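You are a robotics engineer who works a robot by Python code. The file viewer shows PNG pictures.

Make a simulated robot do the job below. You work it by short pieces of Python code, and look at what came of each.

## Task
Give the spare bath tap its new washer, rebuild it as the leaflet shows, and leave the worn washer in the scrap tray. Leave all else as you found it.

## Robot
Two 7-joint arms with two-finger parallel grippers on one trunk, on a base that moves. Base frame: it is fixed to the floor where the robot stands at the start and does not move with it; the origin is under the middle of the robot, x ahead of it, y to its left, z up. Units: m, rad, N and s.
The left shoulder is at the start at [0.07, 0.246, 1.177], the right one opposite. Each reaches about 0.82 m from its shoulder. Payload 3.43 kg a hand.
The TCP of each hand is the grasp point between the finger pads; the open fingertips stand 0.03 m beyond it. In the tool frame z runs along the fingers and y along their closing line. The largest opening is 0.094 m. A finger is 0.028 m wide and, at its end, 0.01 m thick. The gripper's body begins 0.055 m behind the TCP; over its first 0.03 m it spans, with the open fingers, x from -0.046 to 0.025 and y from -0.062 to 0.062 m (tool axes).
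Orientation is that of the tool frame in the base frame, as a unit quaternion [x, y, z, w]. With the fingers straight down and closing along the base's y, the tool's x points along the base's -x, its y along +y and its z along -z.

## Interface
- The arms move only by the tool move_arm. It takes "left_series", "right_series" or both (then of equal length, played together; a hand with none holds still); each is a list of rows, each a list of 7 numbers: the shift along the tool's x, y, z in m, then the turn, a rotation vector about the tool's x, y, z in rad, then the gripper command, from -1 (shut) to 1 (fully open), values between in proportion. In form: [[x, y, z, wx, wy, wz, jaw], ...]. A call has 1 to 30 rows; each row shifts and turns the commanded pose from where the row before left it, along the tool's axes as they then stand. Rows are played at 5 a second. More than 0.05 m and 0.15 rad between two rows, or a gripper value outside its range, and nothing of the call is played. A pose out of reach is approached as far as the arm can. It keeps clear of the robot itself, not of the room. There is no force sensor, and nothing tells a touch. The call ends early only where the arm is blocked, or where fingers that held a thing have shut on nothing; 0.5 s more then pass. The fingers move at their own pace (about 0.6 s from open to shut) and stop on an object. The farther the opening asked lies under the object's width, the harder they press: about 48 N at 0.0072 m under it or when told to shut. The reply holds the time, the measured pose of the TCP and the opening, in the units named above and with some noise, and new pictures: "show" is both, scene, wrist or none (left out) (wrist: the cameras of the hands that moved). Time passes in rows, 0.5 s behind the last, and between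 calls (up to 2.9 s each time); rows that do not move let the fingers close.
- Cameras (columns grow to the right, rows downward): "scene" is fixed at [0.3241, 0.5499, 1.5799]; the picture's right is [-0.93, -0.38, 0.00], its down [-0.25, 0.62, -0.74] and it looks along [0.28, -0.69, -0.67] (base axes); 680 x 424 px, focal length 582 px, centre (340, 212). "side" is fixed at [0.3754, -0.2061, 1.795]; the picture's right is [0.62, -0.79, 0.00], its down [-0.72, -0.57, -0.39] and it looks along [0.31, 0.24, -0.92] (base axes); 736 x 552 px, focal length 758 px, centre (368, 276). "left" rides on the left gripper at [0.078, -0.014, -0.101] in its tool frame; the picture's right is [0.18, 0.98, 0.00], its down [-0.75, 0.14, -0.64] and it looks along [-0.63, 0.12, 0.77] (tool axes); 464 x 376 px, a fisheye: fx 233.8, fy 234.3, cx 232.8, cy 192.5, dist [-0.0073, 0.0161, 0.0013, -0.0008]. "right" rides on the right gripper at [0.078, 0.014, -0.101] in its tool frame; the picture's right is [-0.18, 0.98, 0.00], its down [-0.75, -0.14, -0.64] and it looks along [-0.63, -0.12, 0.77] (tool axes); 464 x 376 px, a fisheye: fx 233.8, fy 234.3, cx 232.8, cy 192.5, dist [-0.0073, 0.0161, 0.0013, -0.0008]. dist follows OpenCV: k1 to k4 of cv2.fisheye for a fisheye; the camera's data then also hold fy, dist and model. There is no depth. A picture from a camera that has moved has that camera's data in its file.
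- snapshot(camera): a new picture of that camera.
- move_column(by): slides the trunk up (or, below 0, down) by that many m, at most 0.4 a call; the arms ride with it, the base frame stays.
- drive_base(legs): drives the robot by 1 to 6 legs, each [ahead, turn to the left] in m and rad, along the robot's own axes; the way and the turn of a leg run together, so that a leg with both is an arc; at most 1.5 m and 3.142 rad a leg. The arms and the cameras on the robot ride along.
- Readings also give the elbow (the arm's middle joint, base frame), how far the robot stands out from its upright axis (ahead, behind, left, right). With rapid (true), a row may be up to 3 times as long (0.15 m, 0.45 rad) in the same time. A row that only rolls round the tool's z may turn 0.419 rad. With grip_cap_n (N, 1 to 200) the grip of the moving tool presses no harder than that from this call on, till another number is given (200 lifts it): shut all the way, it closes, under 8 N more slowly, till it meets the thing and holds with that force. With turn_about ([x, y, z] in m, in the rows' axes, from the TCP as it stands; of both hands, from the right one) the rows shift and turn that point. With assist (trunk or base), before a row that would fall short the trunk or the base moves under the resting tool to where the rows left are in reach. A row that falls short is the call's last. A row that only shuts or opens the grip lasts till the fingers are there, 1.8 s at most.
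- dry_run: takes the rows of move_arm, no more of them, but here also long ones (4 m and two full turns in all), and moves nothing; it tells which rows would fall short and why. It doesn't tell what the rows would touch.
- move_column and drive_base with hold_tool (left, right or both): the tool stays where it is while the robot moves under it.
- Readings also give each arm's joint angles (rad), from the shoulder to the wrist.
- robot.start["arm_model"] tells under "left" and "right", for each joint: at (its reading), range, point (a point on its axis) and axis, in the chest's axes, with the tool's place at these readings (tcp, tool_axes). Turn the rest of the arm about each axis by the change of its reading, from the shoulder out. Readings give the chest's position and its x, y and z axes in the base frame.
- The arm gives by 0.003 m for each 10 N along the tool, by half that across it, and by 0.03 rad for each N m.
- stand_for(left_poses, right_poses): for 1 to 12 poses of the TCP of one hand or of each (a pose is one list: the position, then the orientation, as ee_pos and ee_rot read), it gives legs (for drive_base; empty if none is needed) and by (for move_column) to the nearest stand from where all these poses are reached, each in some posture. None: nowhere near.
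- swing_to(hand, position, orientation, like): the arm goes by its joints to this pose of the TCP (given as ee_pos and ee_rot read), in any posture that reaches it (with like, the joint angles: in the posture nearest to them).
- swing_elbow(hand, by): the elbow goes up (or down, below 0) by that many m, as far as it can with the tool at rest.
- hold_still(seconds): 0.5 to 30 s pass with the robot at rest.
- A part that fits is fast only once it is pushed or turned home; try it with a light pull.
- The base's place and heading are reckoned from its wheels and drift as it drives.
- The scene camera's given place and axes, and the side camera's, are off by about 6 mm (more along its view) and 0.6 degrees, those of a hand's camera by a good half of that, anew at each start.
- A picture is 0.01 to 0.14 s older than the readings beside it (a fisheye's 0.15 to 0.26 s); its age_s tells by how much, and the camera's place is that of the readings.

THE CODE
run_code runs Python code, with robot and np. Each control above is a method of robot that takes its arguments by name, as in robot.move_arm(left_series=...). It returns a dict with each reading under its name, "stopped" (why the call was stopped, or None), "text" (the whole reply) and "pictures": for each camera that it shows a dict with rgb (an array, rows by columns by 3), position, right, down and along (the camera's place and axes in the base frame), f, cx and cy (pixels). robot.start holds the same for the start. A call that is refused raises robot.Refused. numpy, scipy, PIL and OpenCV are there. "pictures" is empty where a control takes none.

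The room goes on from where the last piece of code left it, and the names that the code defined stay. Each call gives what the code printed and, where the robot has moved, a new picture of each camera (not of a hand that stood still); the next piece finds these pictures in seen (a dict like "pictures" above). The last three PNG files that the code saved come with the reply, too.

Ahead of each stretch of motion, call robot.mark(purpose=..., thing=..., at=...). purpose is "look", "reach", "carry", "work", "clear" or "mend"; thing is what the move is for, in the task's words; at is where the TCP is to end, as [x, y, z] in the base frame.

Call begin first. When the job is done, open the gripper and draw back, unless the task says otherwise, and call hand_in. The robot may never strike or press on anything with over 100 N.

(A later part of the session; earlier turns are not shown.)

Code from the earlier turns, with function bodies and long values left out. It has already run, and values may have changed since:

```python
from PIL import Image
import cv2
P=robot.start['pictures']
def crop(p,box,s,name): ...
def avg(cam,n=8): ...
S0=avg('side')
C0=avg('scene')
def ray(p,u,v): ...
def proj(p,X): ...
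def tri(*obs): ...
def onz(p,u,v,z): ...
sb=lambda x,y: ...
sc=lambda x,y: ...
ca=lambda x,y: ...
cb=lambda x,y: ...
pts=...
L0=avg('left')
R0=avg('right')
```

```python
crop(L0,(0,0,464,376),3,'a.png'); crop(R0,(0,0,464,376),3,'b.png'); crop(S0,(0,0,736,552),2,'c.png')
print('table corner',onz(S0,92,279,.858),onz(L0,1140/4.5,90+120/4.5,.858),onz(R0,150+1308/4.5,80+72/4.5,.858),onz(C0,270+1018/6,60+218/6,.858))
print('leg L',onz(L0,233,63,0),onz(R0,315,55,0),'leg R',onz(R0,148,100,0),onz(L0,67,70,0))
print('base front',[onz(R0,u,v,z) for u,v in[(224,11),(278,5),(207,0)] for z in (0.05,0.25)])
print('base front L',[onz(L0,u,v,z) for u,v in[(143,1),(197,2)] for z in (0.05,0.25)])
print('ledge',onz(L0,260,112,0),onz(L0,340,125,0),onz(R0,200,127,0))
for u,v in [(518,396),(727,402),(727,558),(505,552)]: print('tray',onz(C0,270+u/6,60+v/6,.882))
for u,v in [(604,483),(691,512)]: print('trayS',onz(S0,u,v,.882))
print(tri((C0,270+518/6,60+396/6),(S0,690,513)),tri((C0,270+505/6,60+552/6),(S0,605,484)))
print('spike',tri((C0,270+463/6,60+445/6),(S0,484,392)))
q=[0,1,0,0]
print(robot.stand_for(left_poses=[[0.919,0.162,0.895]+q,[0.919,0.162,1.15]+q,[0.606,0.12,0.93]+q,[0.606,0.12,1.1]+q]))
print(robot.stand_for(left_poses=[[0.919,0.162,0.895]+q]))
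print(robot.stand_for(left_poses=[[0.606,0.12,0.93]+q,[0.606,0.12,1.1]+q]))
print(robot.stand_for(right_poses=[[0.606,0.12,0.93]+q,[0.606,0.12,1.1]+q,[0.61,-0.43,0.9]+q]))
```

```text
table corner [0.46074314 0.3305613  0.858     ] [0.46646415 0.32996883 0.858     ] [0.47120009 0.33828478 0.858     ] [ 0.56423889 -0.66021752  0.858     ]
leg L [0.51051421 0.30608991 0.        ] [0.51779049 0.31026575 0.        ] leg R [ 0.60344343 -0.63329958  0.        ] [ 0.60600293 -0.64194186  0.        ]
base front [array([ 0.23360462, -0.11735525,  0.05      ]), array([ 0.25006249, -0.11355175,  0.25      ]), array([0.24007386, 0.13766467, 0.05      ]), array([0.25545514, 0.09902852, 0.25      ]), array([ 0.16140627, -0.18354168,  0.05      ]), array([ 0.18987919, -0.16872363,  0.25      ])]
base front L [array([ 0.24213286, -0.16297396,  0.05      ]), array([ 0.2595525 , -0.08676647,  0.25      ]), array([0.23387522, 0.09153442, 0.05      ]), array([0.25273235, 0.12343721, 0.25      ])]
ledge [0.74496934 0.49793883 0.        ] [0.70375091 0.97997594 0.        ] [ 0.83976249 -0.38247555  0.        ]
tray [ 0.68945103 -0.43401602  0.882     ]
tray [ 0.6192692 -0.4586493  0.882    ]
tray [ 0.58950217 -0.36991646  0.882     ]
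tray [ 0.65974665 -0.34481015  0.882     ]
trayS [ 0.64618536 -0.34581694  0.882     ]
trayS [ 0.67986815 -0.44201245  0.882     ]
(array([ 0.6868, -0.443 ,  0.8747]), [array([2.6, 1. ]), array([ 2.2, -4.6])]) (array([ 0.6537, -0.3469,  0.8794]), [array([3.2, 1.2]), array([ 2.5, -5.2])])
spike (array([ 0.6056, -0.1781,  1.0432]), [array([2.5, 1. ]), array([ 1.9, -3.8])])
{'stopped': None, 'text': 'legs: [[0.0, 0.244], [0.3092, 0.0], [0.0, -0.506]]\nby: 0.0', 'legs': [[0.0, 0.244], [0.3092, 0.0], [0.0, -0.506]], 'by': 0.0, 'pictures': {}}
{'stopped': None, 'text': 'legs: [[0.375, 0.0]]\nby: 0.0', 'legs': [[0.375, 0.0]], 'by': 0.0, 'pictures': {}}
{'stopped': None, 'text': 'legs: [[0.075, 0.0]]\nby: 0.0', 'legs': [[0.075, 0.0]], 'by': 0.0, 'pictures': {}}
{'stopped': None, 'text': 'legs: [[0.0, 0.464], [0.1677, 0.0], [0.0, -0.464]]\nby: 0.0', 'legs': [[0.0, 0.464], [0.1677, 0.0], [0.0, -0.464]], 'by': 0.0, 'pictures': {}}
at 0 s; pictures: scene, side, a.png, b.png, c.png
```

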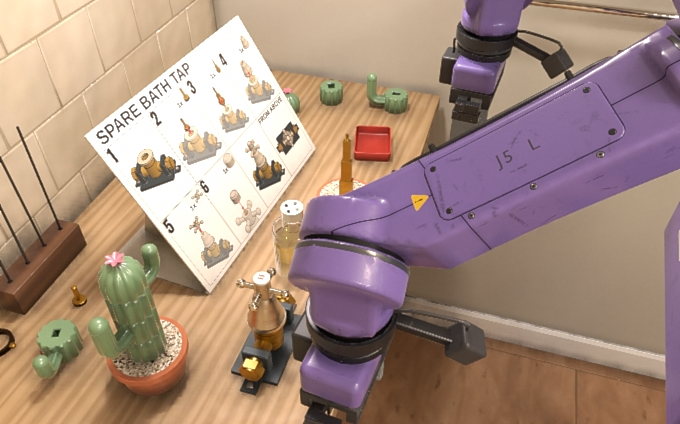

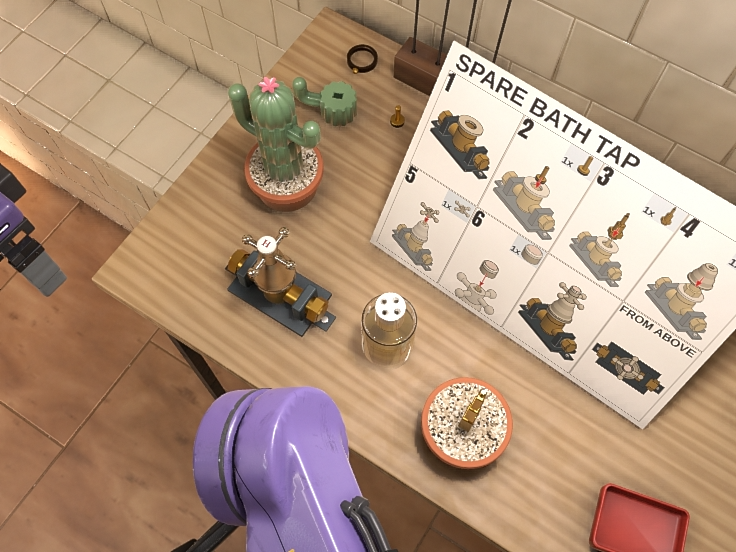

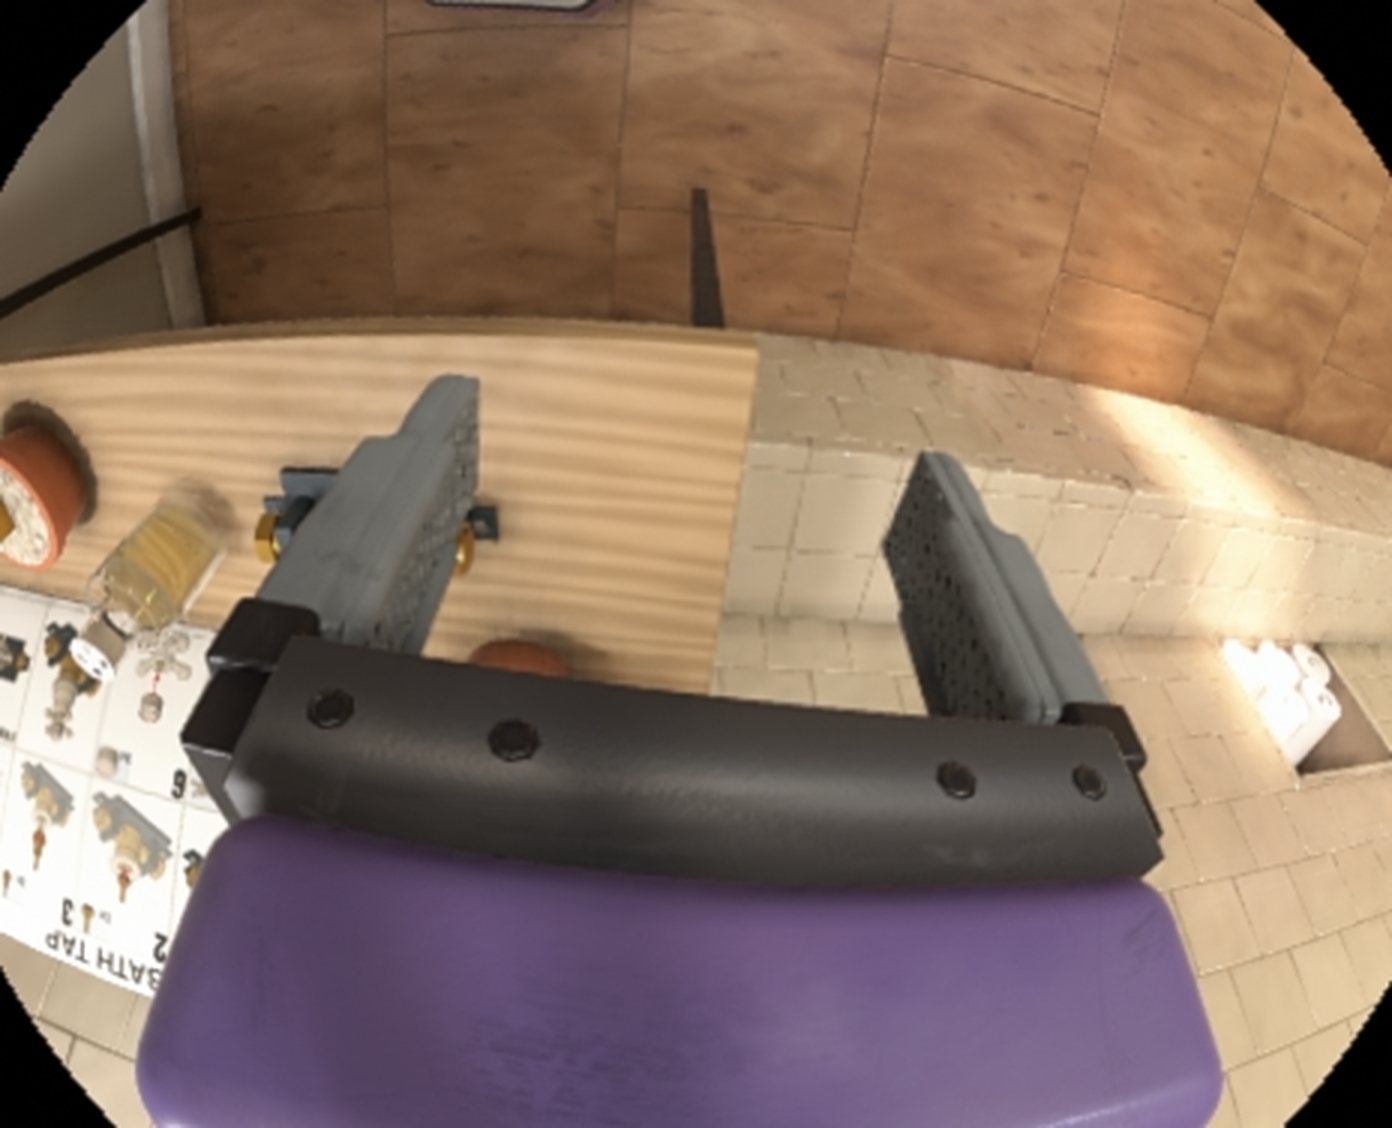

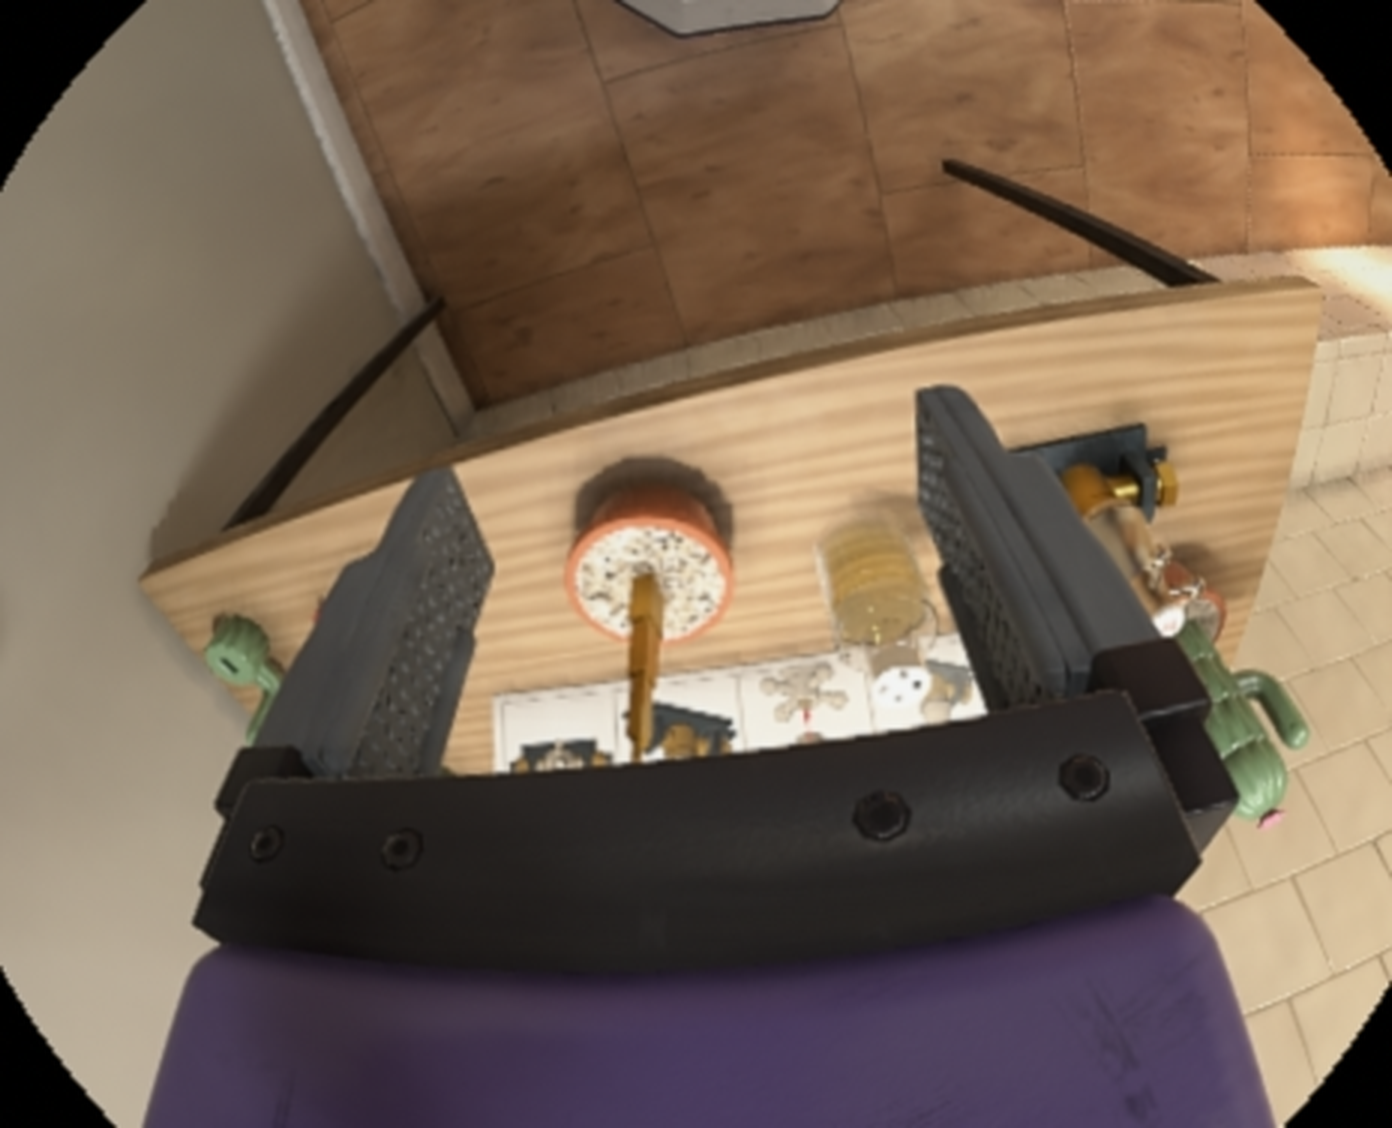

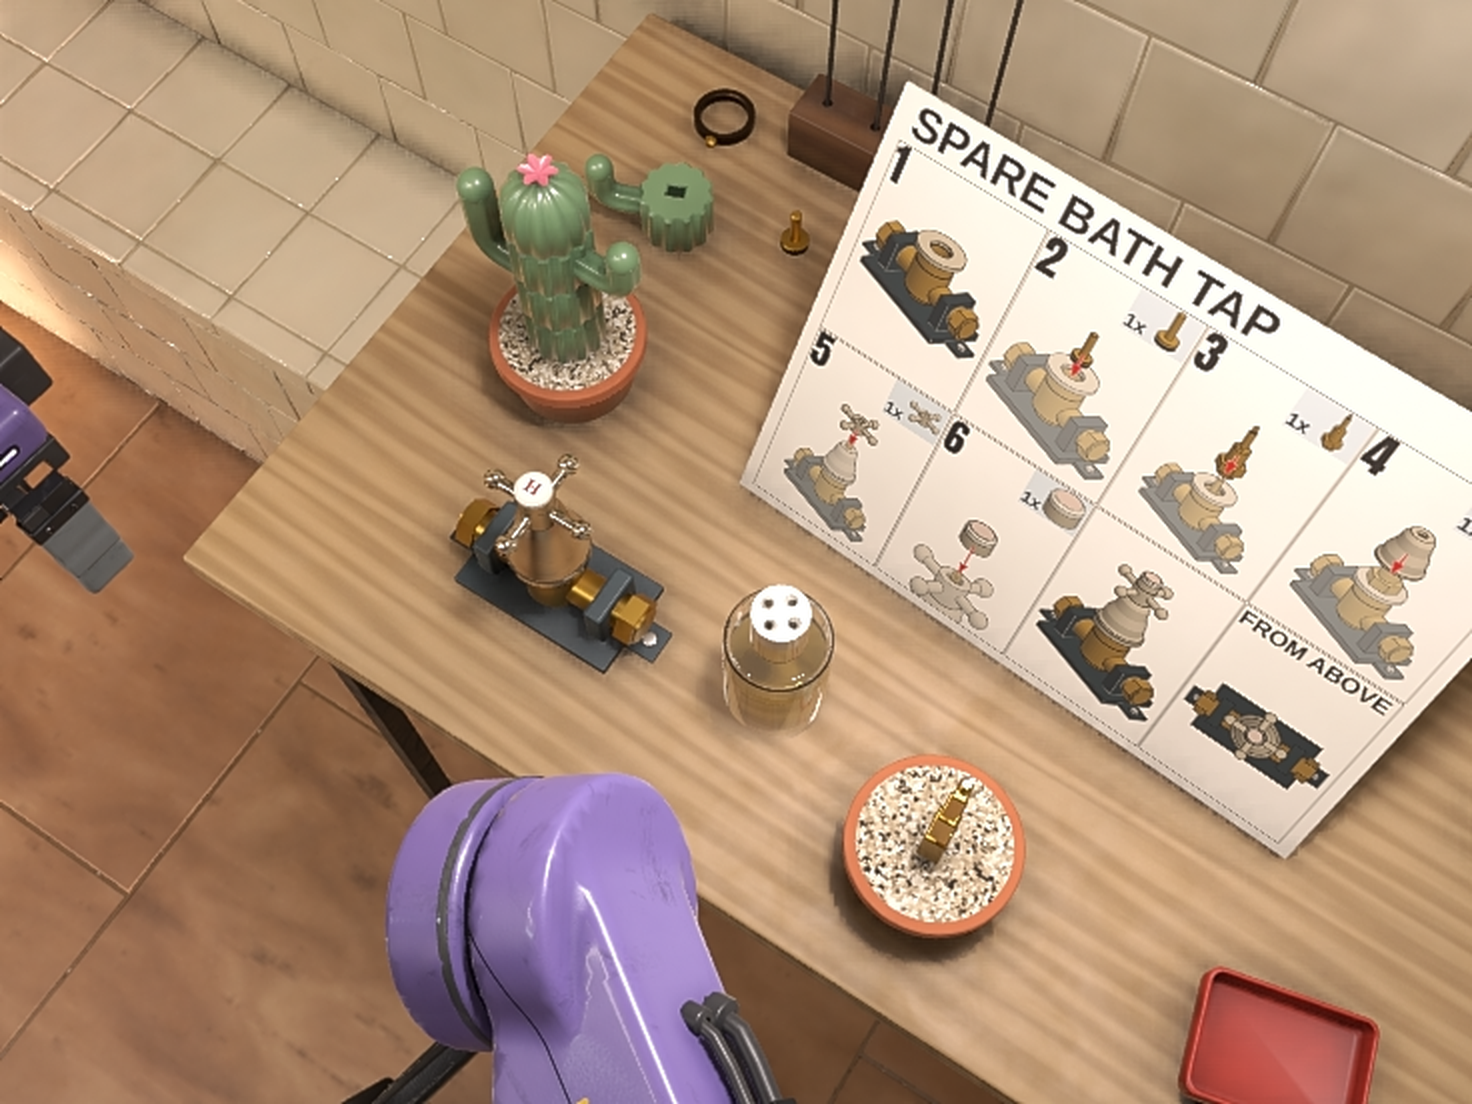

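```python
from scipy.spatial.transform import Rotation as Rot, Slerp
from scipy.optimize import least_squares
r=robot.dry_run(left_series=[[0,-0.04,0.2,0,0,0,1]]+[[-0.02,0,0,0,0,0,1]]*16); print(r['text']); print(r.keys())
r=robot.dry_run(left_series=[[-0.185,-0.169,0.0,0,0,0,1],[0,0,0.15,0,0,0,1]]); print(r['text'])
for v in (200,230,330,420):
  o,d=ray(C0,667 if v>200 else 680,v)
  print(v,[ (o+d*(y-o[1])/d[1]).round(3) for y in (0.15,0.1,0,-0.1)])
print('rods',tri((S0,828/2,103/2),cb(50,258)),tri((S0,877/2,127/2),cb(139,163)))
o,d=ray(C0,18,128); print([(o+d*(x-o[0])/d[0]).round(3) for x in (1.0,1.02)])
```

```text
left hand would fall short: row 15, 16, 17 (row 15: the arm is stretched; short by 0.009 m and 0.0 rad; no clear posture reaches the last pose from here; it does with the base 0.1 m ahead and 0.0 to the left; with assist the robot looks for a place from which the rows are in reach)
dict_keys(['stopped', 'text', 'left hand would fall short', 'pictures'])
every row is in reach
200 [array([0.214, 0.15 , 1.296]), array([0.2 , 0.1 , 1.26]), array([0.173, 0.   , 1.189]), array([ 0.145, -0.1  ,  1.118])]
230 [array([0.213, 0.15 , 1.266]), array([0.199, 0.1  , 1.226]), array([0.171, 0.   , 1.148]), array([ 0.143, -0.1  ,  1.069])]
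330 [array([0.175, 0.15 , 1.157]), array([0.156, 0.1  , 1.104]), array([0.119, 0.   , 0.998]), array([ 0.081, -0.1  ,  0.892])]
420 [array([0.131, 0.15 , 1.029]), array([0.106, 0.1  , 0.96 ]), array([0.058, 0.   , 0.823]), array([ 0.01 , -0.1  ,  0.685])]
rods (array([1.0037, 0.1973, 0.9079]), [array([ 1. , -3.8]), array([3.6, 1.7])]) (array([1.0085, 0.1564, 0.9075]), [array([ 1.1, -3.8]), array([3.4, 1.7])])
[array([1.   , 0.088, 1.122]), array([1.02 , 0.074, 1.108])]
at 0 s; pictures: scene, side
```

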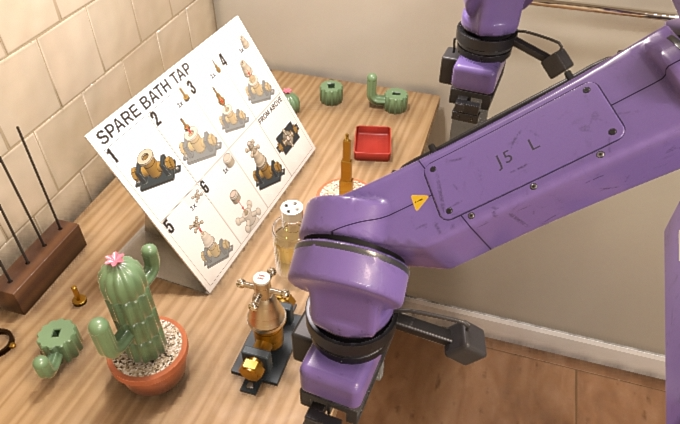

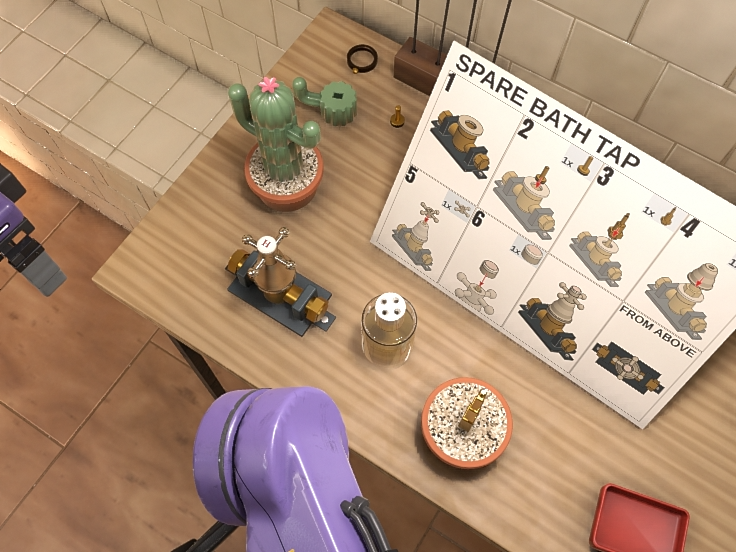

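```python
AM=robot.start['arm_model']
def fk(h,q,chest=np.array([0,0,1.1778]),Rc=np.eye(3)):
    m=AM[h]; R=np.eye(3); t=np.zeros(3); pts=[];axs=[]
    for i in range(7):
        p=np.array(m['point'][i]);a=np.array(m['axis'][i]);a=a/np.linalg.norm(a)
        pts.append(chest+Rc@(R@p+t));axs.append(Rc@R@a)
        Ri=Rot.from_rotvec(a*(q[i]-m['at'][i])).as_matrix()
        t=t+R@(p-Ri@p); R=R@Ri
    return chest+Rc@(R@np.array(m['tcp'])+t), Rc@R@np.array(m['tool_axes']).T, np.array(pts),np.array(axs)
def circ(c,a,r,n=48):
    a=np.array(a,float);a/=np.linalg.norm(a); u=np.cross(a,[0.3,0.5,0.1]);u/=np.linalg.norm(u);v=np.cross(a,u)
    t=np.linspace(0,2*np.pi,n+1); return np.array(c)+r*(np.outer(np.cos(t),u)+np.outer(np.sin(t),v))
def over(p,box,s,lines,name,th=1):
    im=Image.fromarray(p['rgb']).crop(box); im=np.array(im.resize((int(im.width*s),int(im.height*s)),Image.LANCZOS))
    cols=[(0,255,0),(255,0,0),(0,255,255),(255,255,0),(255,0,255),(0,0,255)]
    for i,L in enumerate(lines):
        uv=(proj(p,np.atleast_2d(L))-np.array(box[:2]))*s
        if len(uv)==1: cv2.drawMarker(im,tuple(uv[0].round().astype(int)),cols[i%6],cv2.MARKER_CROSS,14,th)
        else: cv2.polylines(im,[(uv*8).round().astype(np.int32)],False,cols[i%6],th,cv2.LINE_AA,3)
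    Image.fromarray(im).save(name)
def armlines(h,q,chest=np.array([0,0,1.1778]),Rc=np.eye(3)):
    t,R,p,a=fk(h,q,chest,Rc); w=p[5]; a6=a[5]*np.sign(a[5]@(-R[:,2]))
    return [np.array([p[1],p[3],w,t]),np.array([w,w+0.08*a6]),circ(w+0.04*a6,a6,.045),circ(w+0.08*a6,a6,.045),circ(w,a6,.045),circ(p[6],a[6],.04),circ(p[4],a[4],.045)]
over(C0,(260,0,680,424),3,armlines('left',robot.start['left_joint angles'])+armlines('right',robot.start['right_joint angles']),'a.png')
over(S0,(150,360,420,552),4,armlines('right',robot.start['right_joint angles']),'b.png')
crop(C0,(420,0,600,150),7,'c.png')
```

```text
at 0 s; pictures: a.png, b.png, c.png
```

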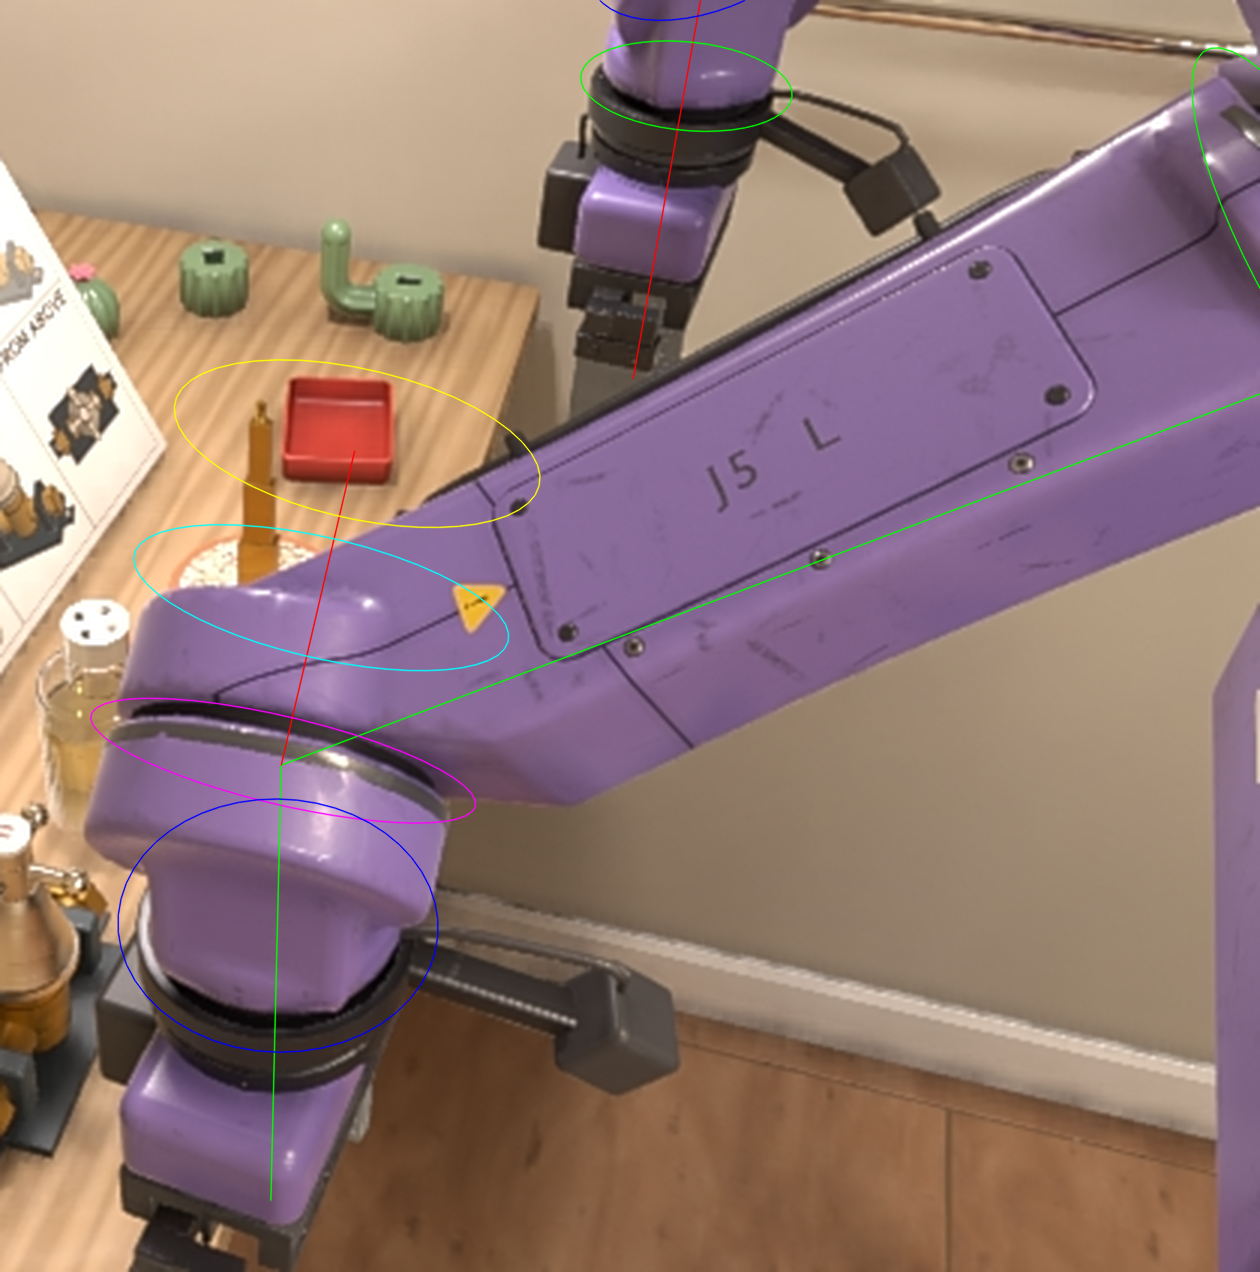

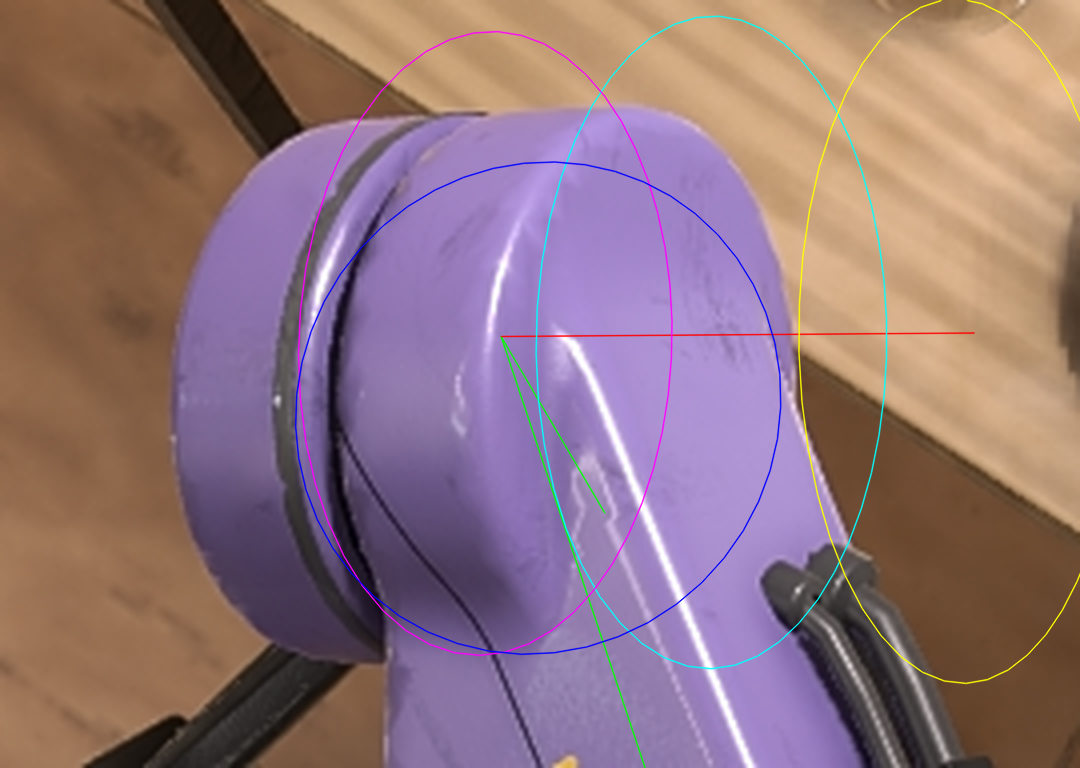

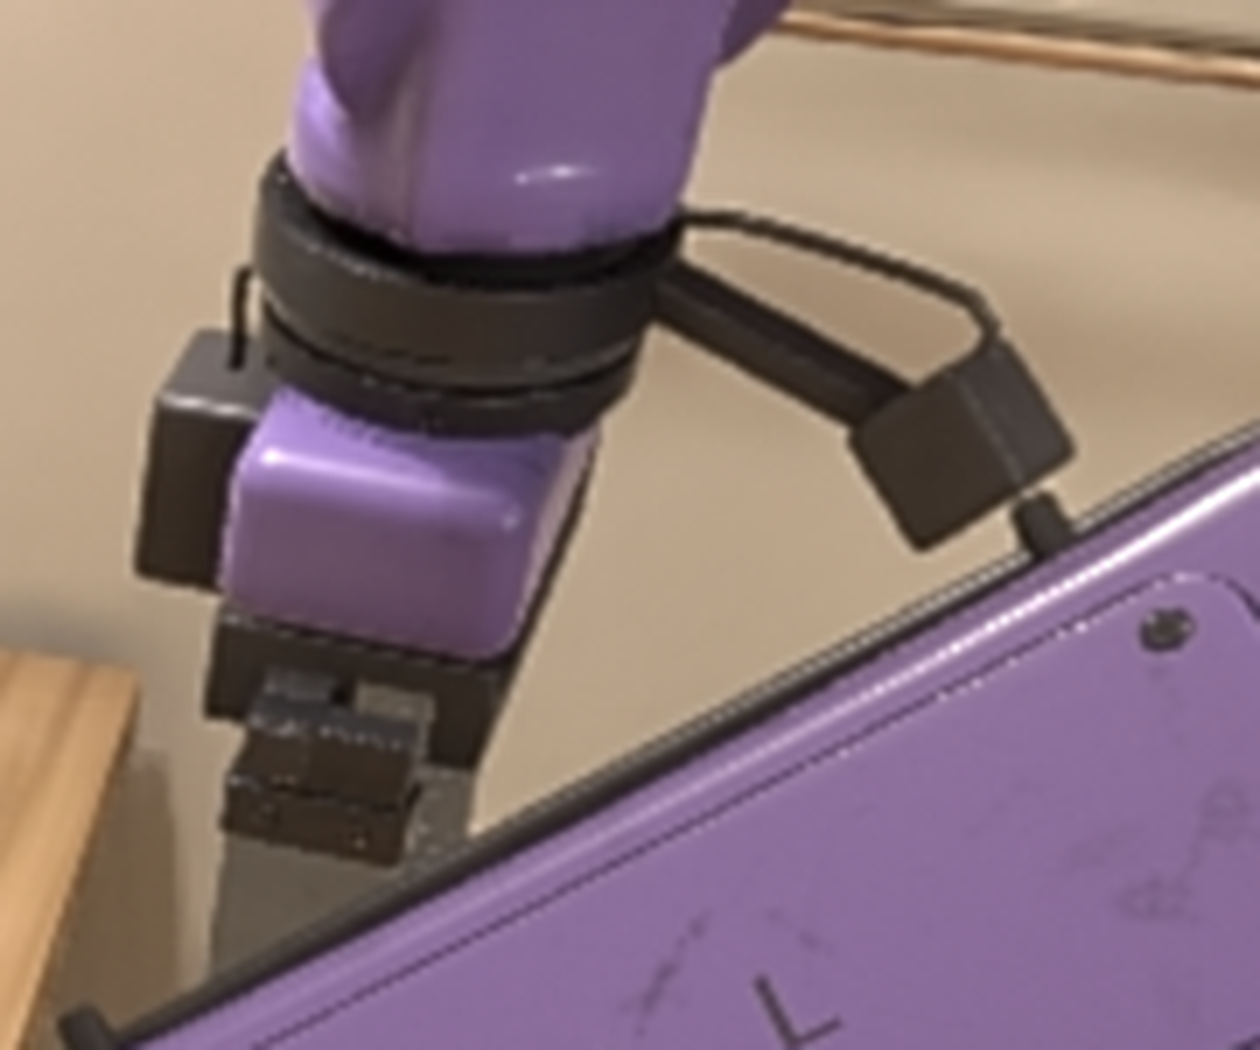

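```python
robot.mark(purpose='reach',thing='spare bath tap',at=[0.674,-0.11,1.22])
r=robot.move_column(by=0.07); print(r['text'])
r=robot.drive_base(legs=[[0.265,0.0]]); print(r['text']); last=r
```

```text
time: 1.5
left_ee_pos: [0.4213, 0.289, 1.1673]
left_ee_rot: [-0.001, 1.0, 0.0, 0.0]
left_finger_gap: 0.094
left_joint angles: [2.958, -0.281, -0.267, 2.073, 0.698, -1.164, -0.122]
left_elbow: [0.15, 0.1727, 1.517]
right_ee_pos: [0.41, -0.1105, 1.2216]
right_ee_rot: [0.0, 1.0, 0.0, 0.0]
right_finger_gap: 0.0938
right_joint angles: [2.454, 0.641, 1.103, 1.953, 1.705, 1.752, -2.58]
right_elbow: [0.2371, -0.398, 1.43]
trunk travel left (down, up): [-0.827, 0.013]
robot x, y, heading: [0.0042, -0.0005, -0.001]
stands out: [0.473, 0.272, 0.351, 0.471]
chest position: [-0.0005, -0.0003, 1.2477]
chest axes: [[1.0, 0.0, -0.0003], [0.0, 1.0, 0.0], [0.0003, 0.0, 1.0]]
time: 4.2
left_ee_pos: [0.6892, 0.2899, 1.1686]
left_ee_rot: [-0.002, 1.0, 0.0, 0.0]
left_finger_gap: 0.094
left_joint angles: [2.958, -0.281, -0.267, 2.073, 0.698, -1.166, -0.12]
left_elbow: [0.4165, 0.1727, 1.5205]
right_ee_pos: [0.6787, -0.1086, 1.221]
right_ee_rot: [-0.001, 1.0, 0.0, 0.0]
right_finger_gap: 0.0938
right_joint angles: [2.454, 0.641, 1.103, 1.951, 1.705, 1.754, -2.581]
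right_elbow: [0.5073, -0.3962, 1.4315]
trunk travel left (down, up): [-0.827, 0.013]
robot x, y, heading: [0.266, -0.0011, 0.004]
stands out: [0.471, 0.272, 0.351, 0.471]
chest position: [0.269, 0.0002, 1.2484]
chest axes: [[1.0, 0.0027, 0.0006], [-0.0027, 1.0, 0.0], [-0.0006, 0.0, 1.0]]
at 4 s; pictures: scene, right, left, side
```

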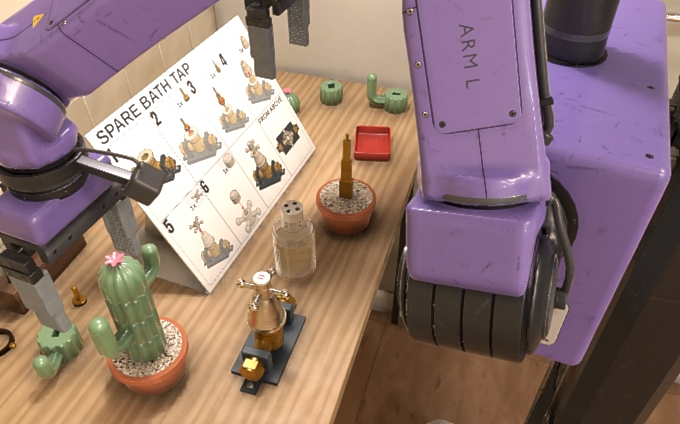

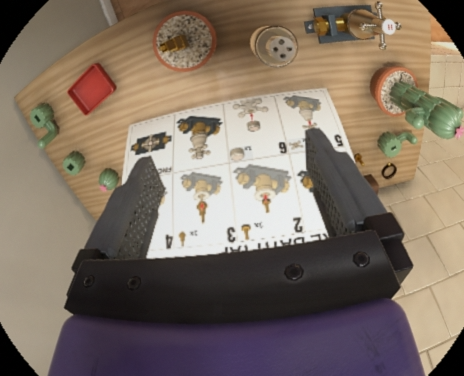

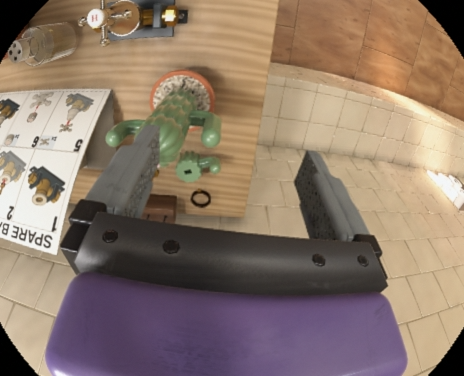

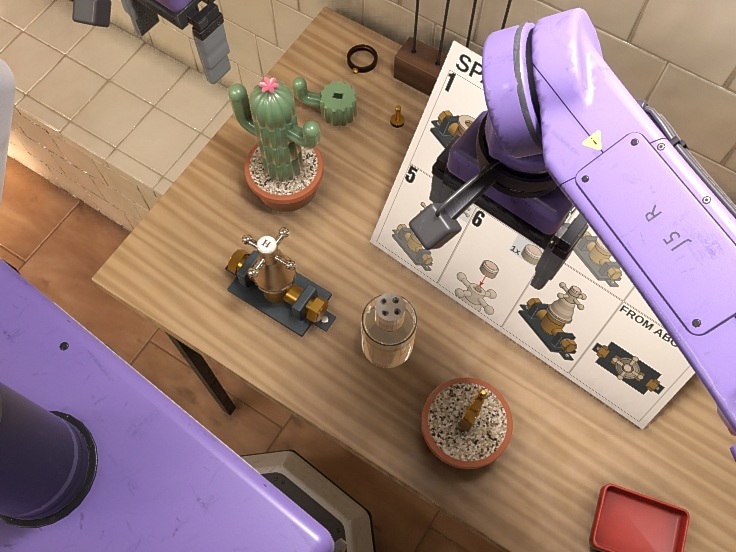

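```python
L1=avg('left');R1=avg('right');S1=avg('side');C1=avg('scene')
print([ (k,v) for k,v in L1.items() if k in('position','right','down','along')])
for i in range(4):
    r=robot.snapshot(camera='right'); p=r['pictures']['right']; print(p['position'],p['along'],p['right'])
print(r['text'],r.keys())
print('trunk front',onz(S1,200,432,1.33),onz(S1,200,432,1.38))
crop(L1,(0,0,240,220),6,'a.png'); crop(R1,(244,0,464,200),6,'b.png'); crop(R1,(0,0,240,220),6,'c.png')
```

```text
[('position', array([0.6094, 0.2767, 1.2693])), ('right', array([-0.1879,  0.9822,  0.0012])), ('down', array([0.7526, 0.1432, 0.6427])), ('along', array([ 0.6311,  0.1217, -0.7661]))]
[ 0.6001 -0.0941  1.3226] [ 0.6316 -0.1155 -0.7667] [0.1816 0.9834 0.0016]
[ 0.6001 -0.0941  1.3226] [ 0.6316 -0.1155 -0.7667] [0.1816 0.9834 0.0016]
[ 0.6001 -0.0941  1.3226] [ 0.6316 -0.1155 -0.7667] [0.1816 0.9834 0.0016]
[ 0.6001 -0.0941  1.3226] [ 0.6316 -0.1155 -0.7667] [0.1816 0.9834 0.0016]
taken dict_keys(['stopped', 'text', 'taken', 'pictures'])
trunk front [ 0.38717883 -0.06621021  1.33      ] [ 0.38591229 -0.08125212  1.38      ]
at 4 s; pictures: a.png, b.png, c.png
```

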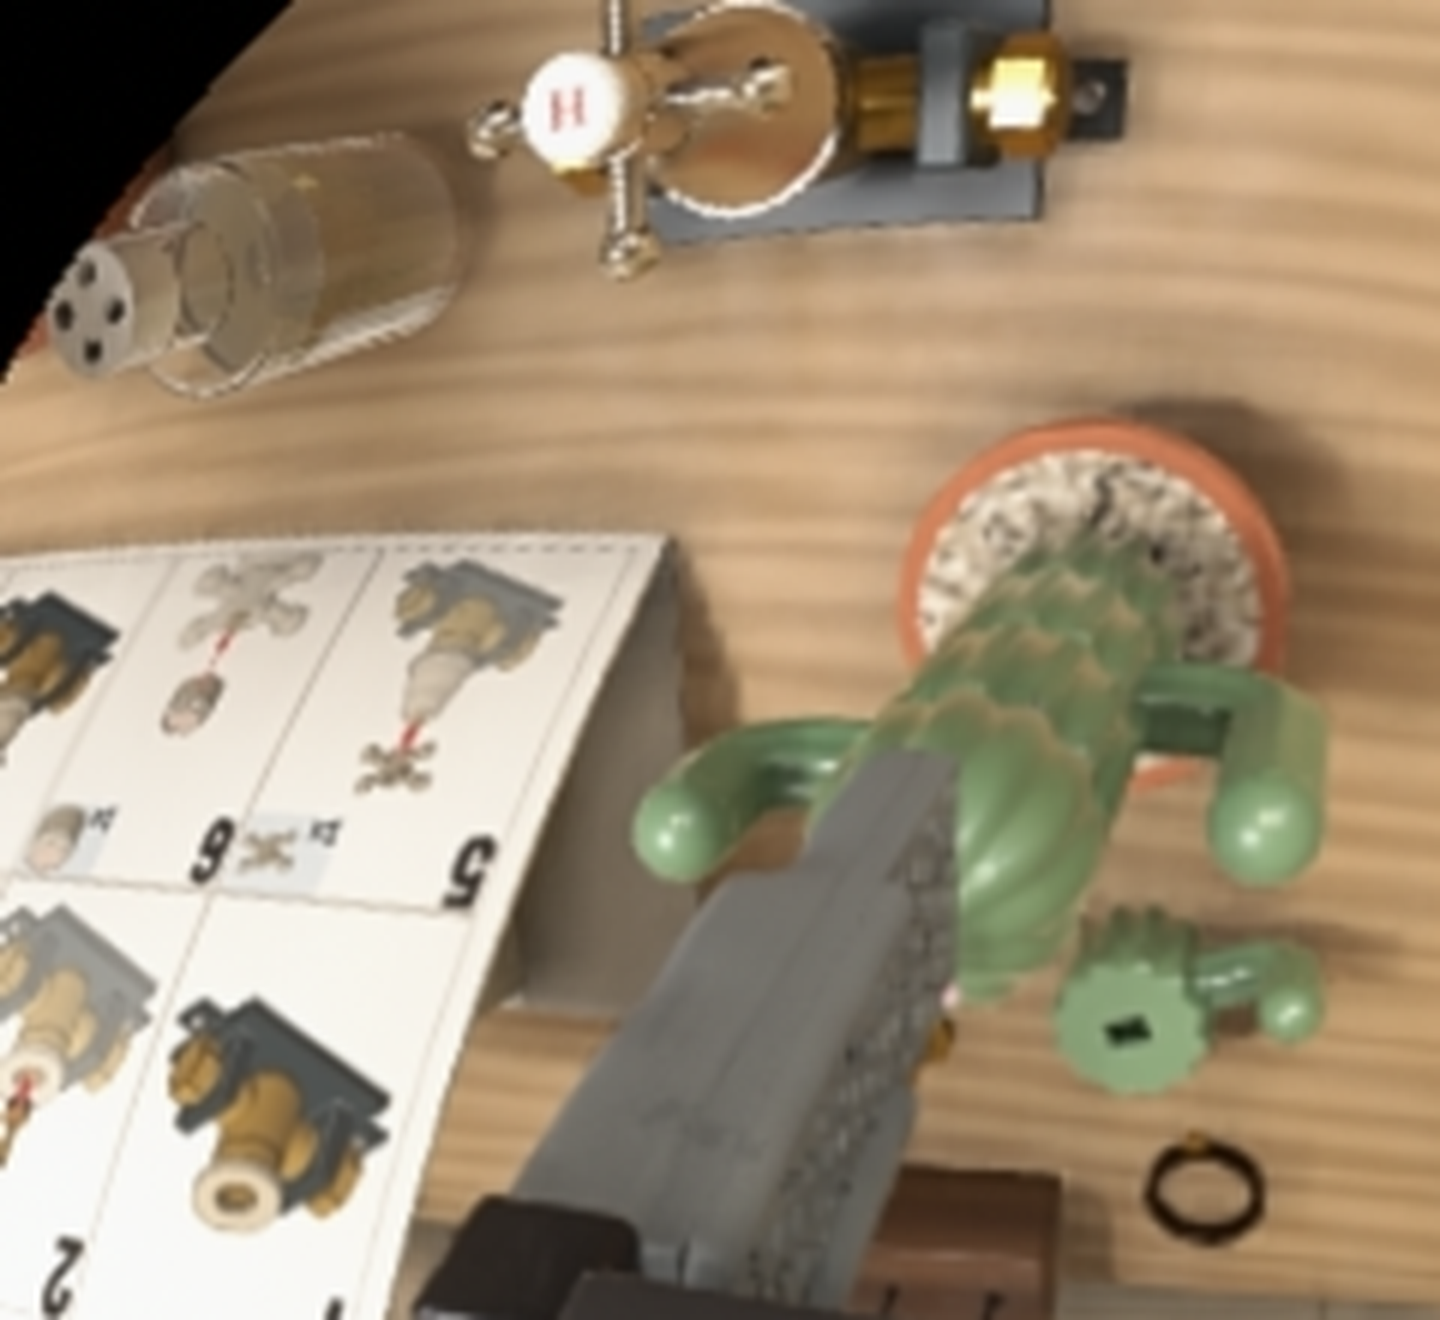

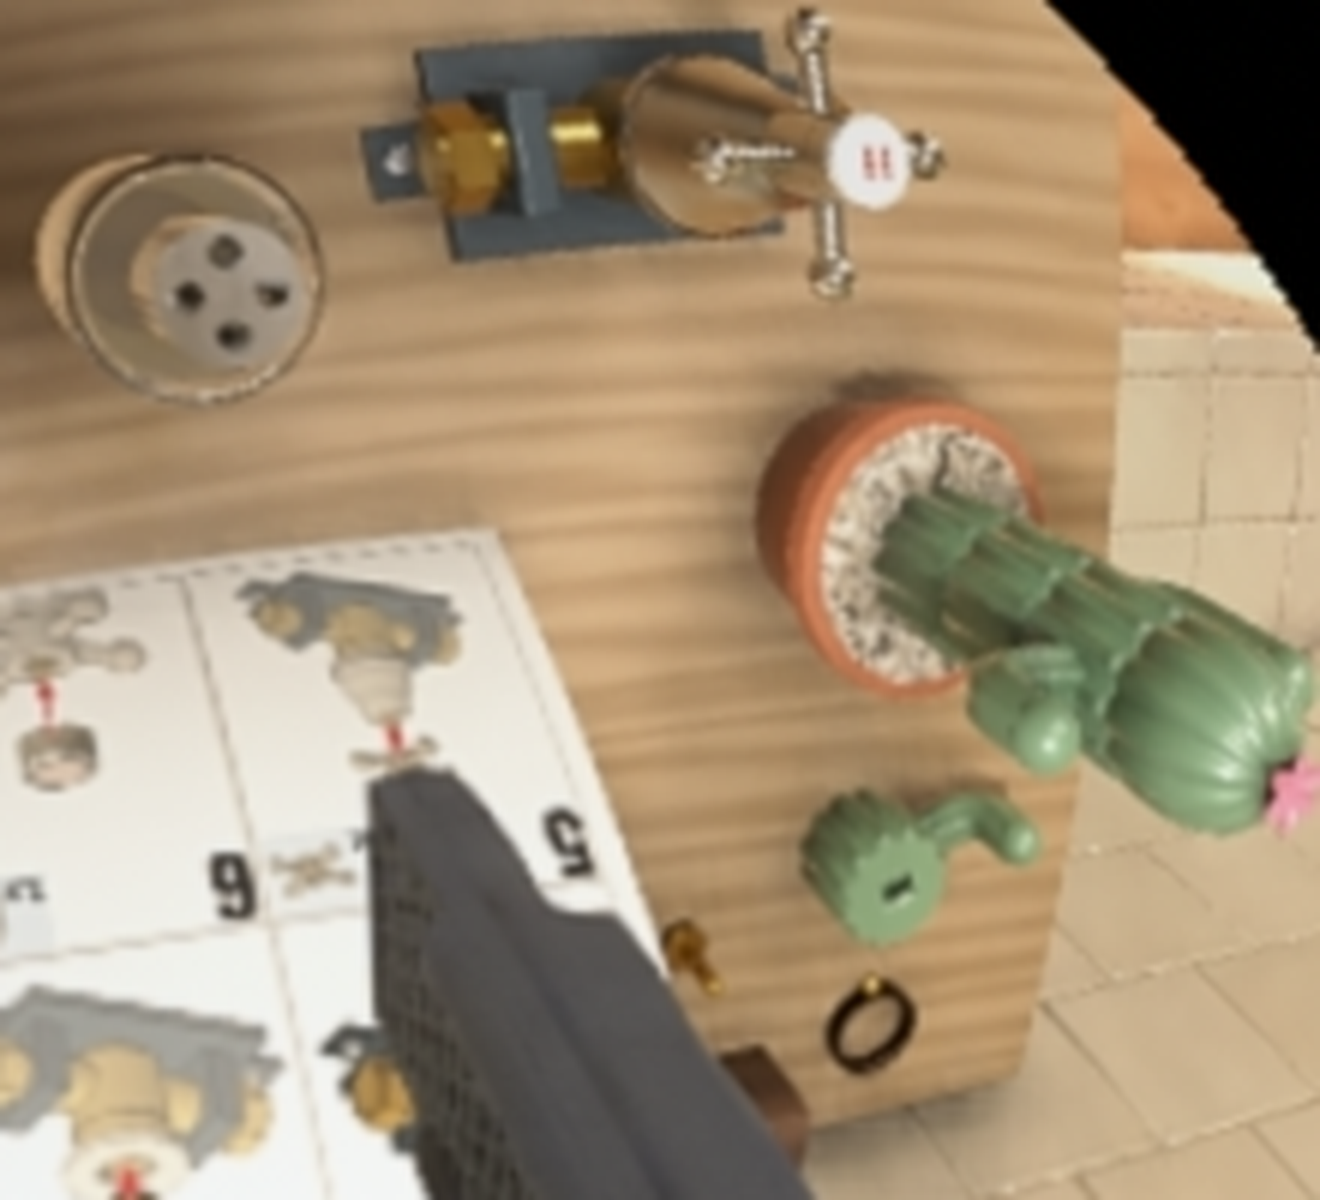

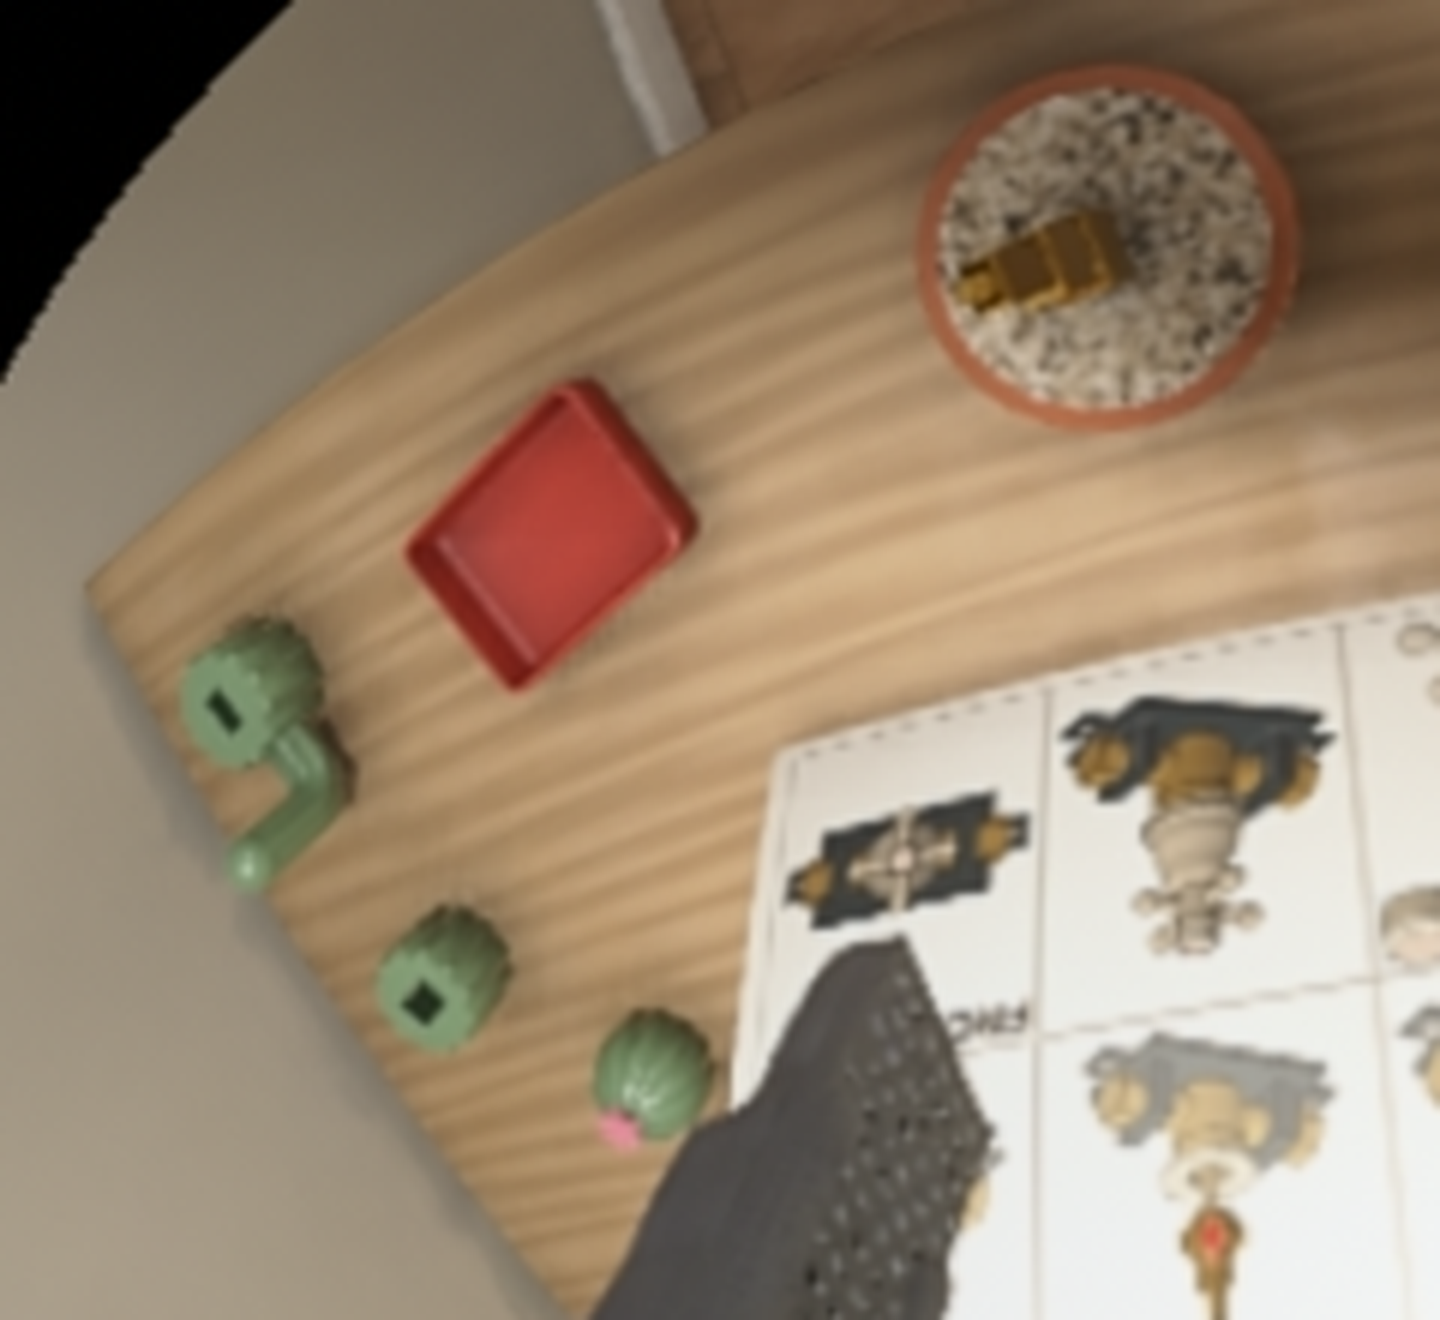

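```python
def camtool(h):
    s=1 if h=='right' else -1
    p=dict(R0 if h=='right' else L0)
    pos=np.array([0.078,0.014*s,-0.101]); al=np.array([-0.6303,-0.1173*s,0.7674]); al/=np.linalg.norm(al)
    ri=np.array([-0.1830*s,0.9831,0]); ri-=al*(ri@al); ri/=np.linalg.norm(ri)
    p.update(position=pos,along=al,right=ri,down=np.cross(al,ri)); return p
tips=np.array([[.014,-.047,.03],[-.014,-.047,.03],[.014,.047,.03],[-.014,.047,.03]])
for h,im in (('right',R1),('left',L1)):
    p=camtool(h); p['rgb']=im['rgb']; print(h,p['down'],proj(p,tips).round(1),proj(p,np.array([[0,0,0],[0,0,.03]])))
    over(p,(110,105,370,225),6,[t for t in tips],h+'.png')
```

```text
right [-0.7544631  -0.14044019 -0.64114116] [[159.9 151.4]
 [173.3 184.2]
 [303.8 127.5]
 [304.5 164.5]] [[233.72367413 185.30633402]
 [233.57628642 156.90313747]]
left [-0.7544631   0.14044019 -0.64114116] [[161.8 127.5]
 [161.1 164.5]
 [305.7 151.4]
 [292.3 184.2]] [[231.87632587 185.30633402]
 [232.02371358 156.90313747]]
at 4 s; pictures: right.png, left.png
```

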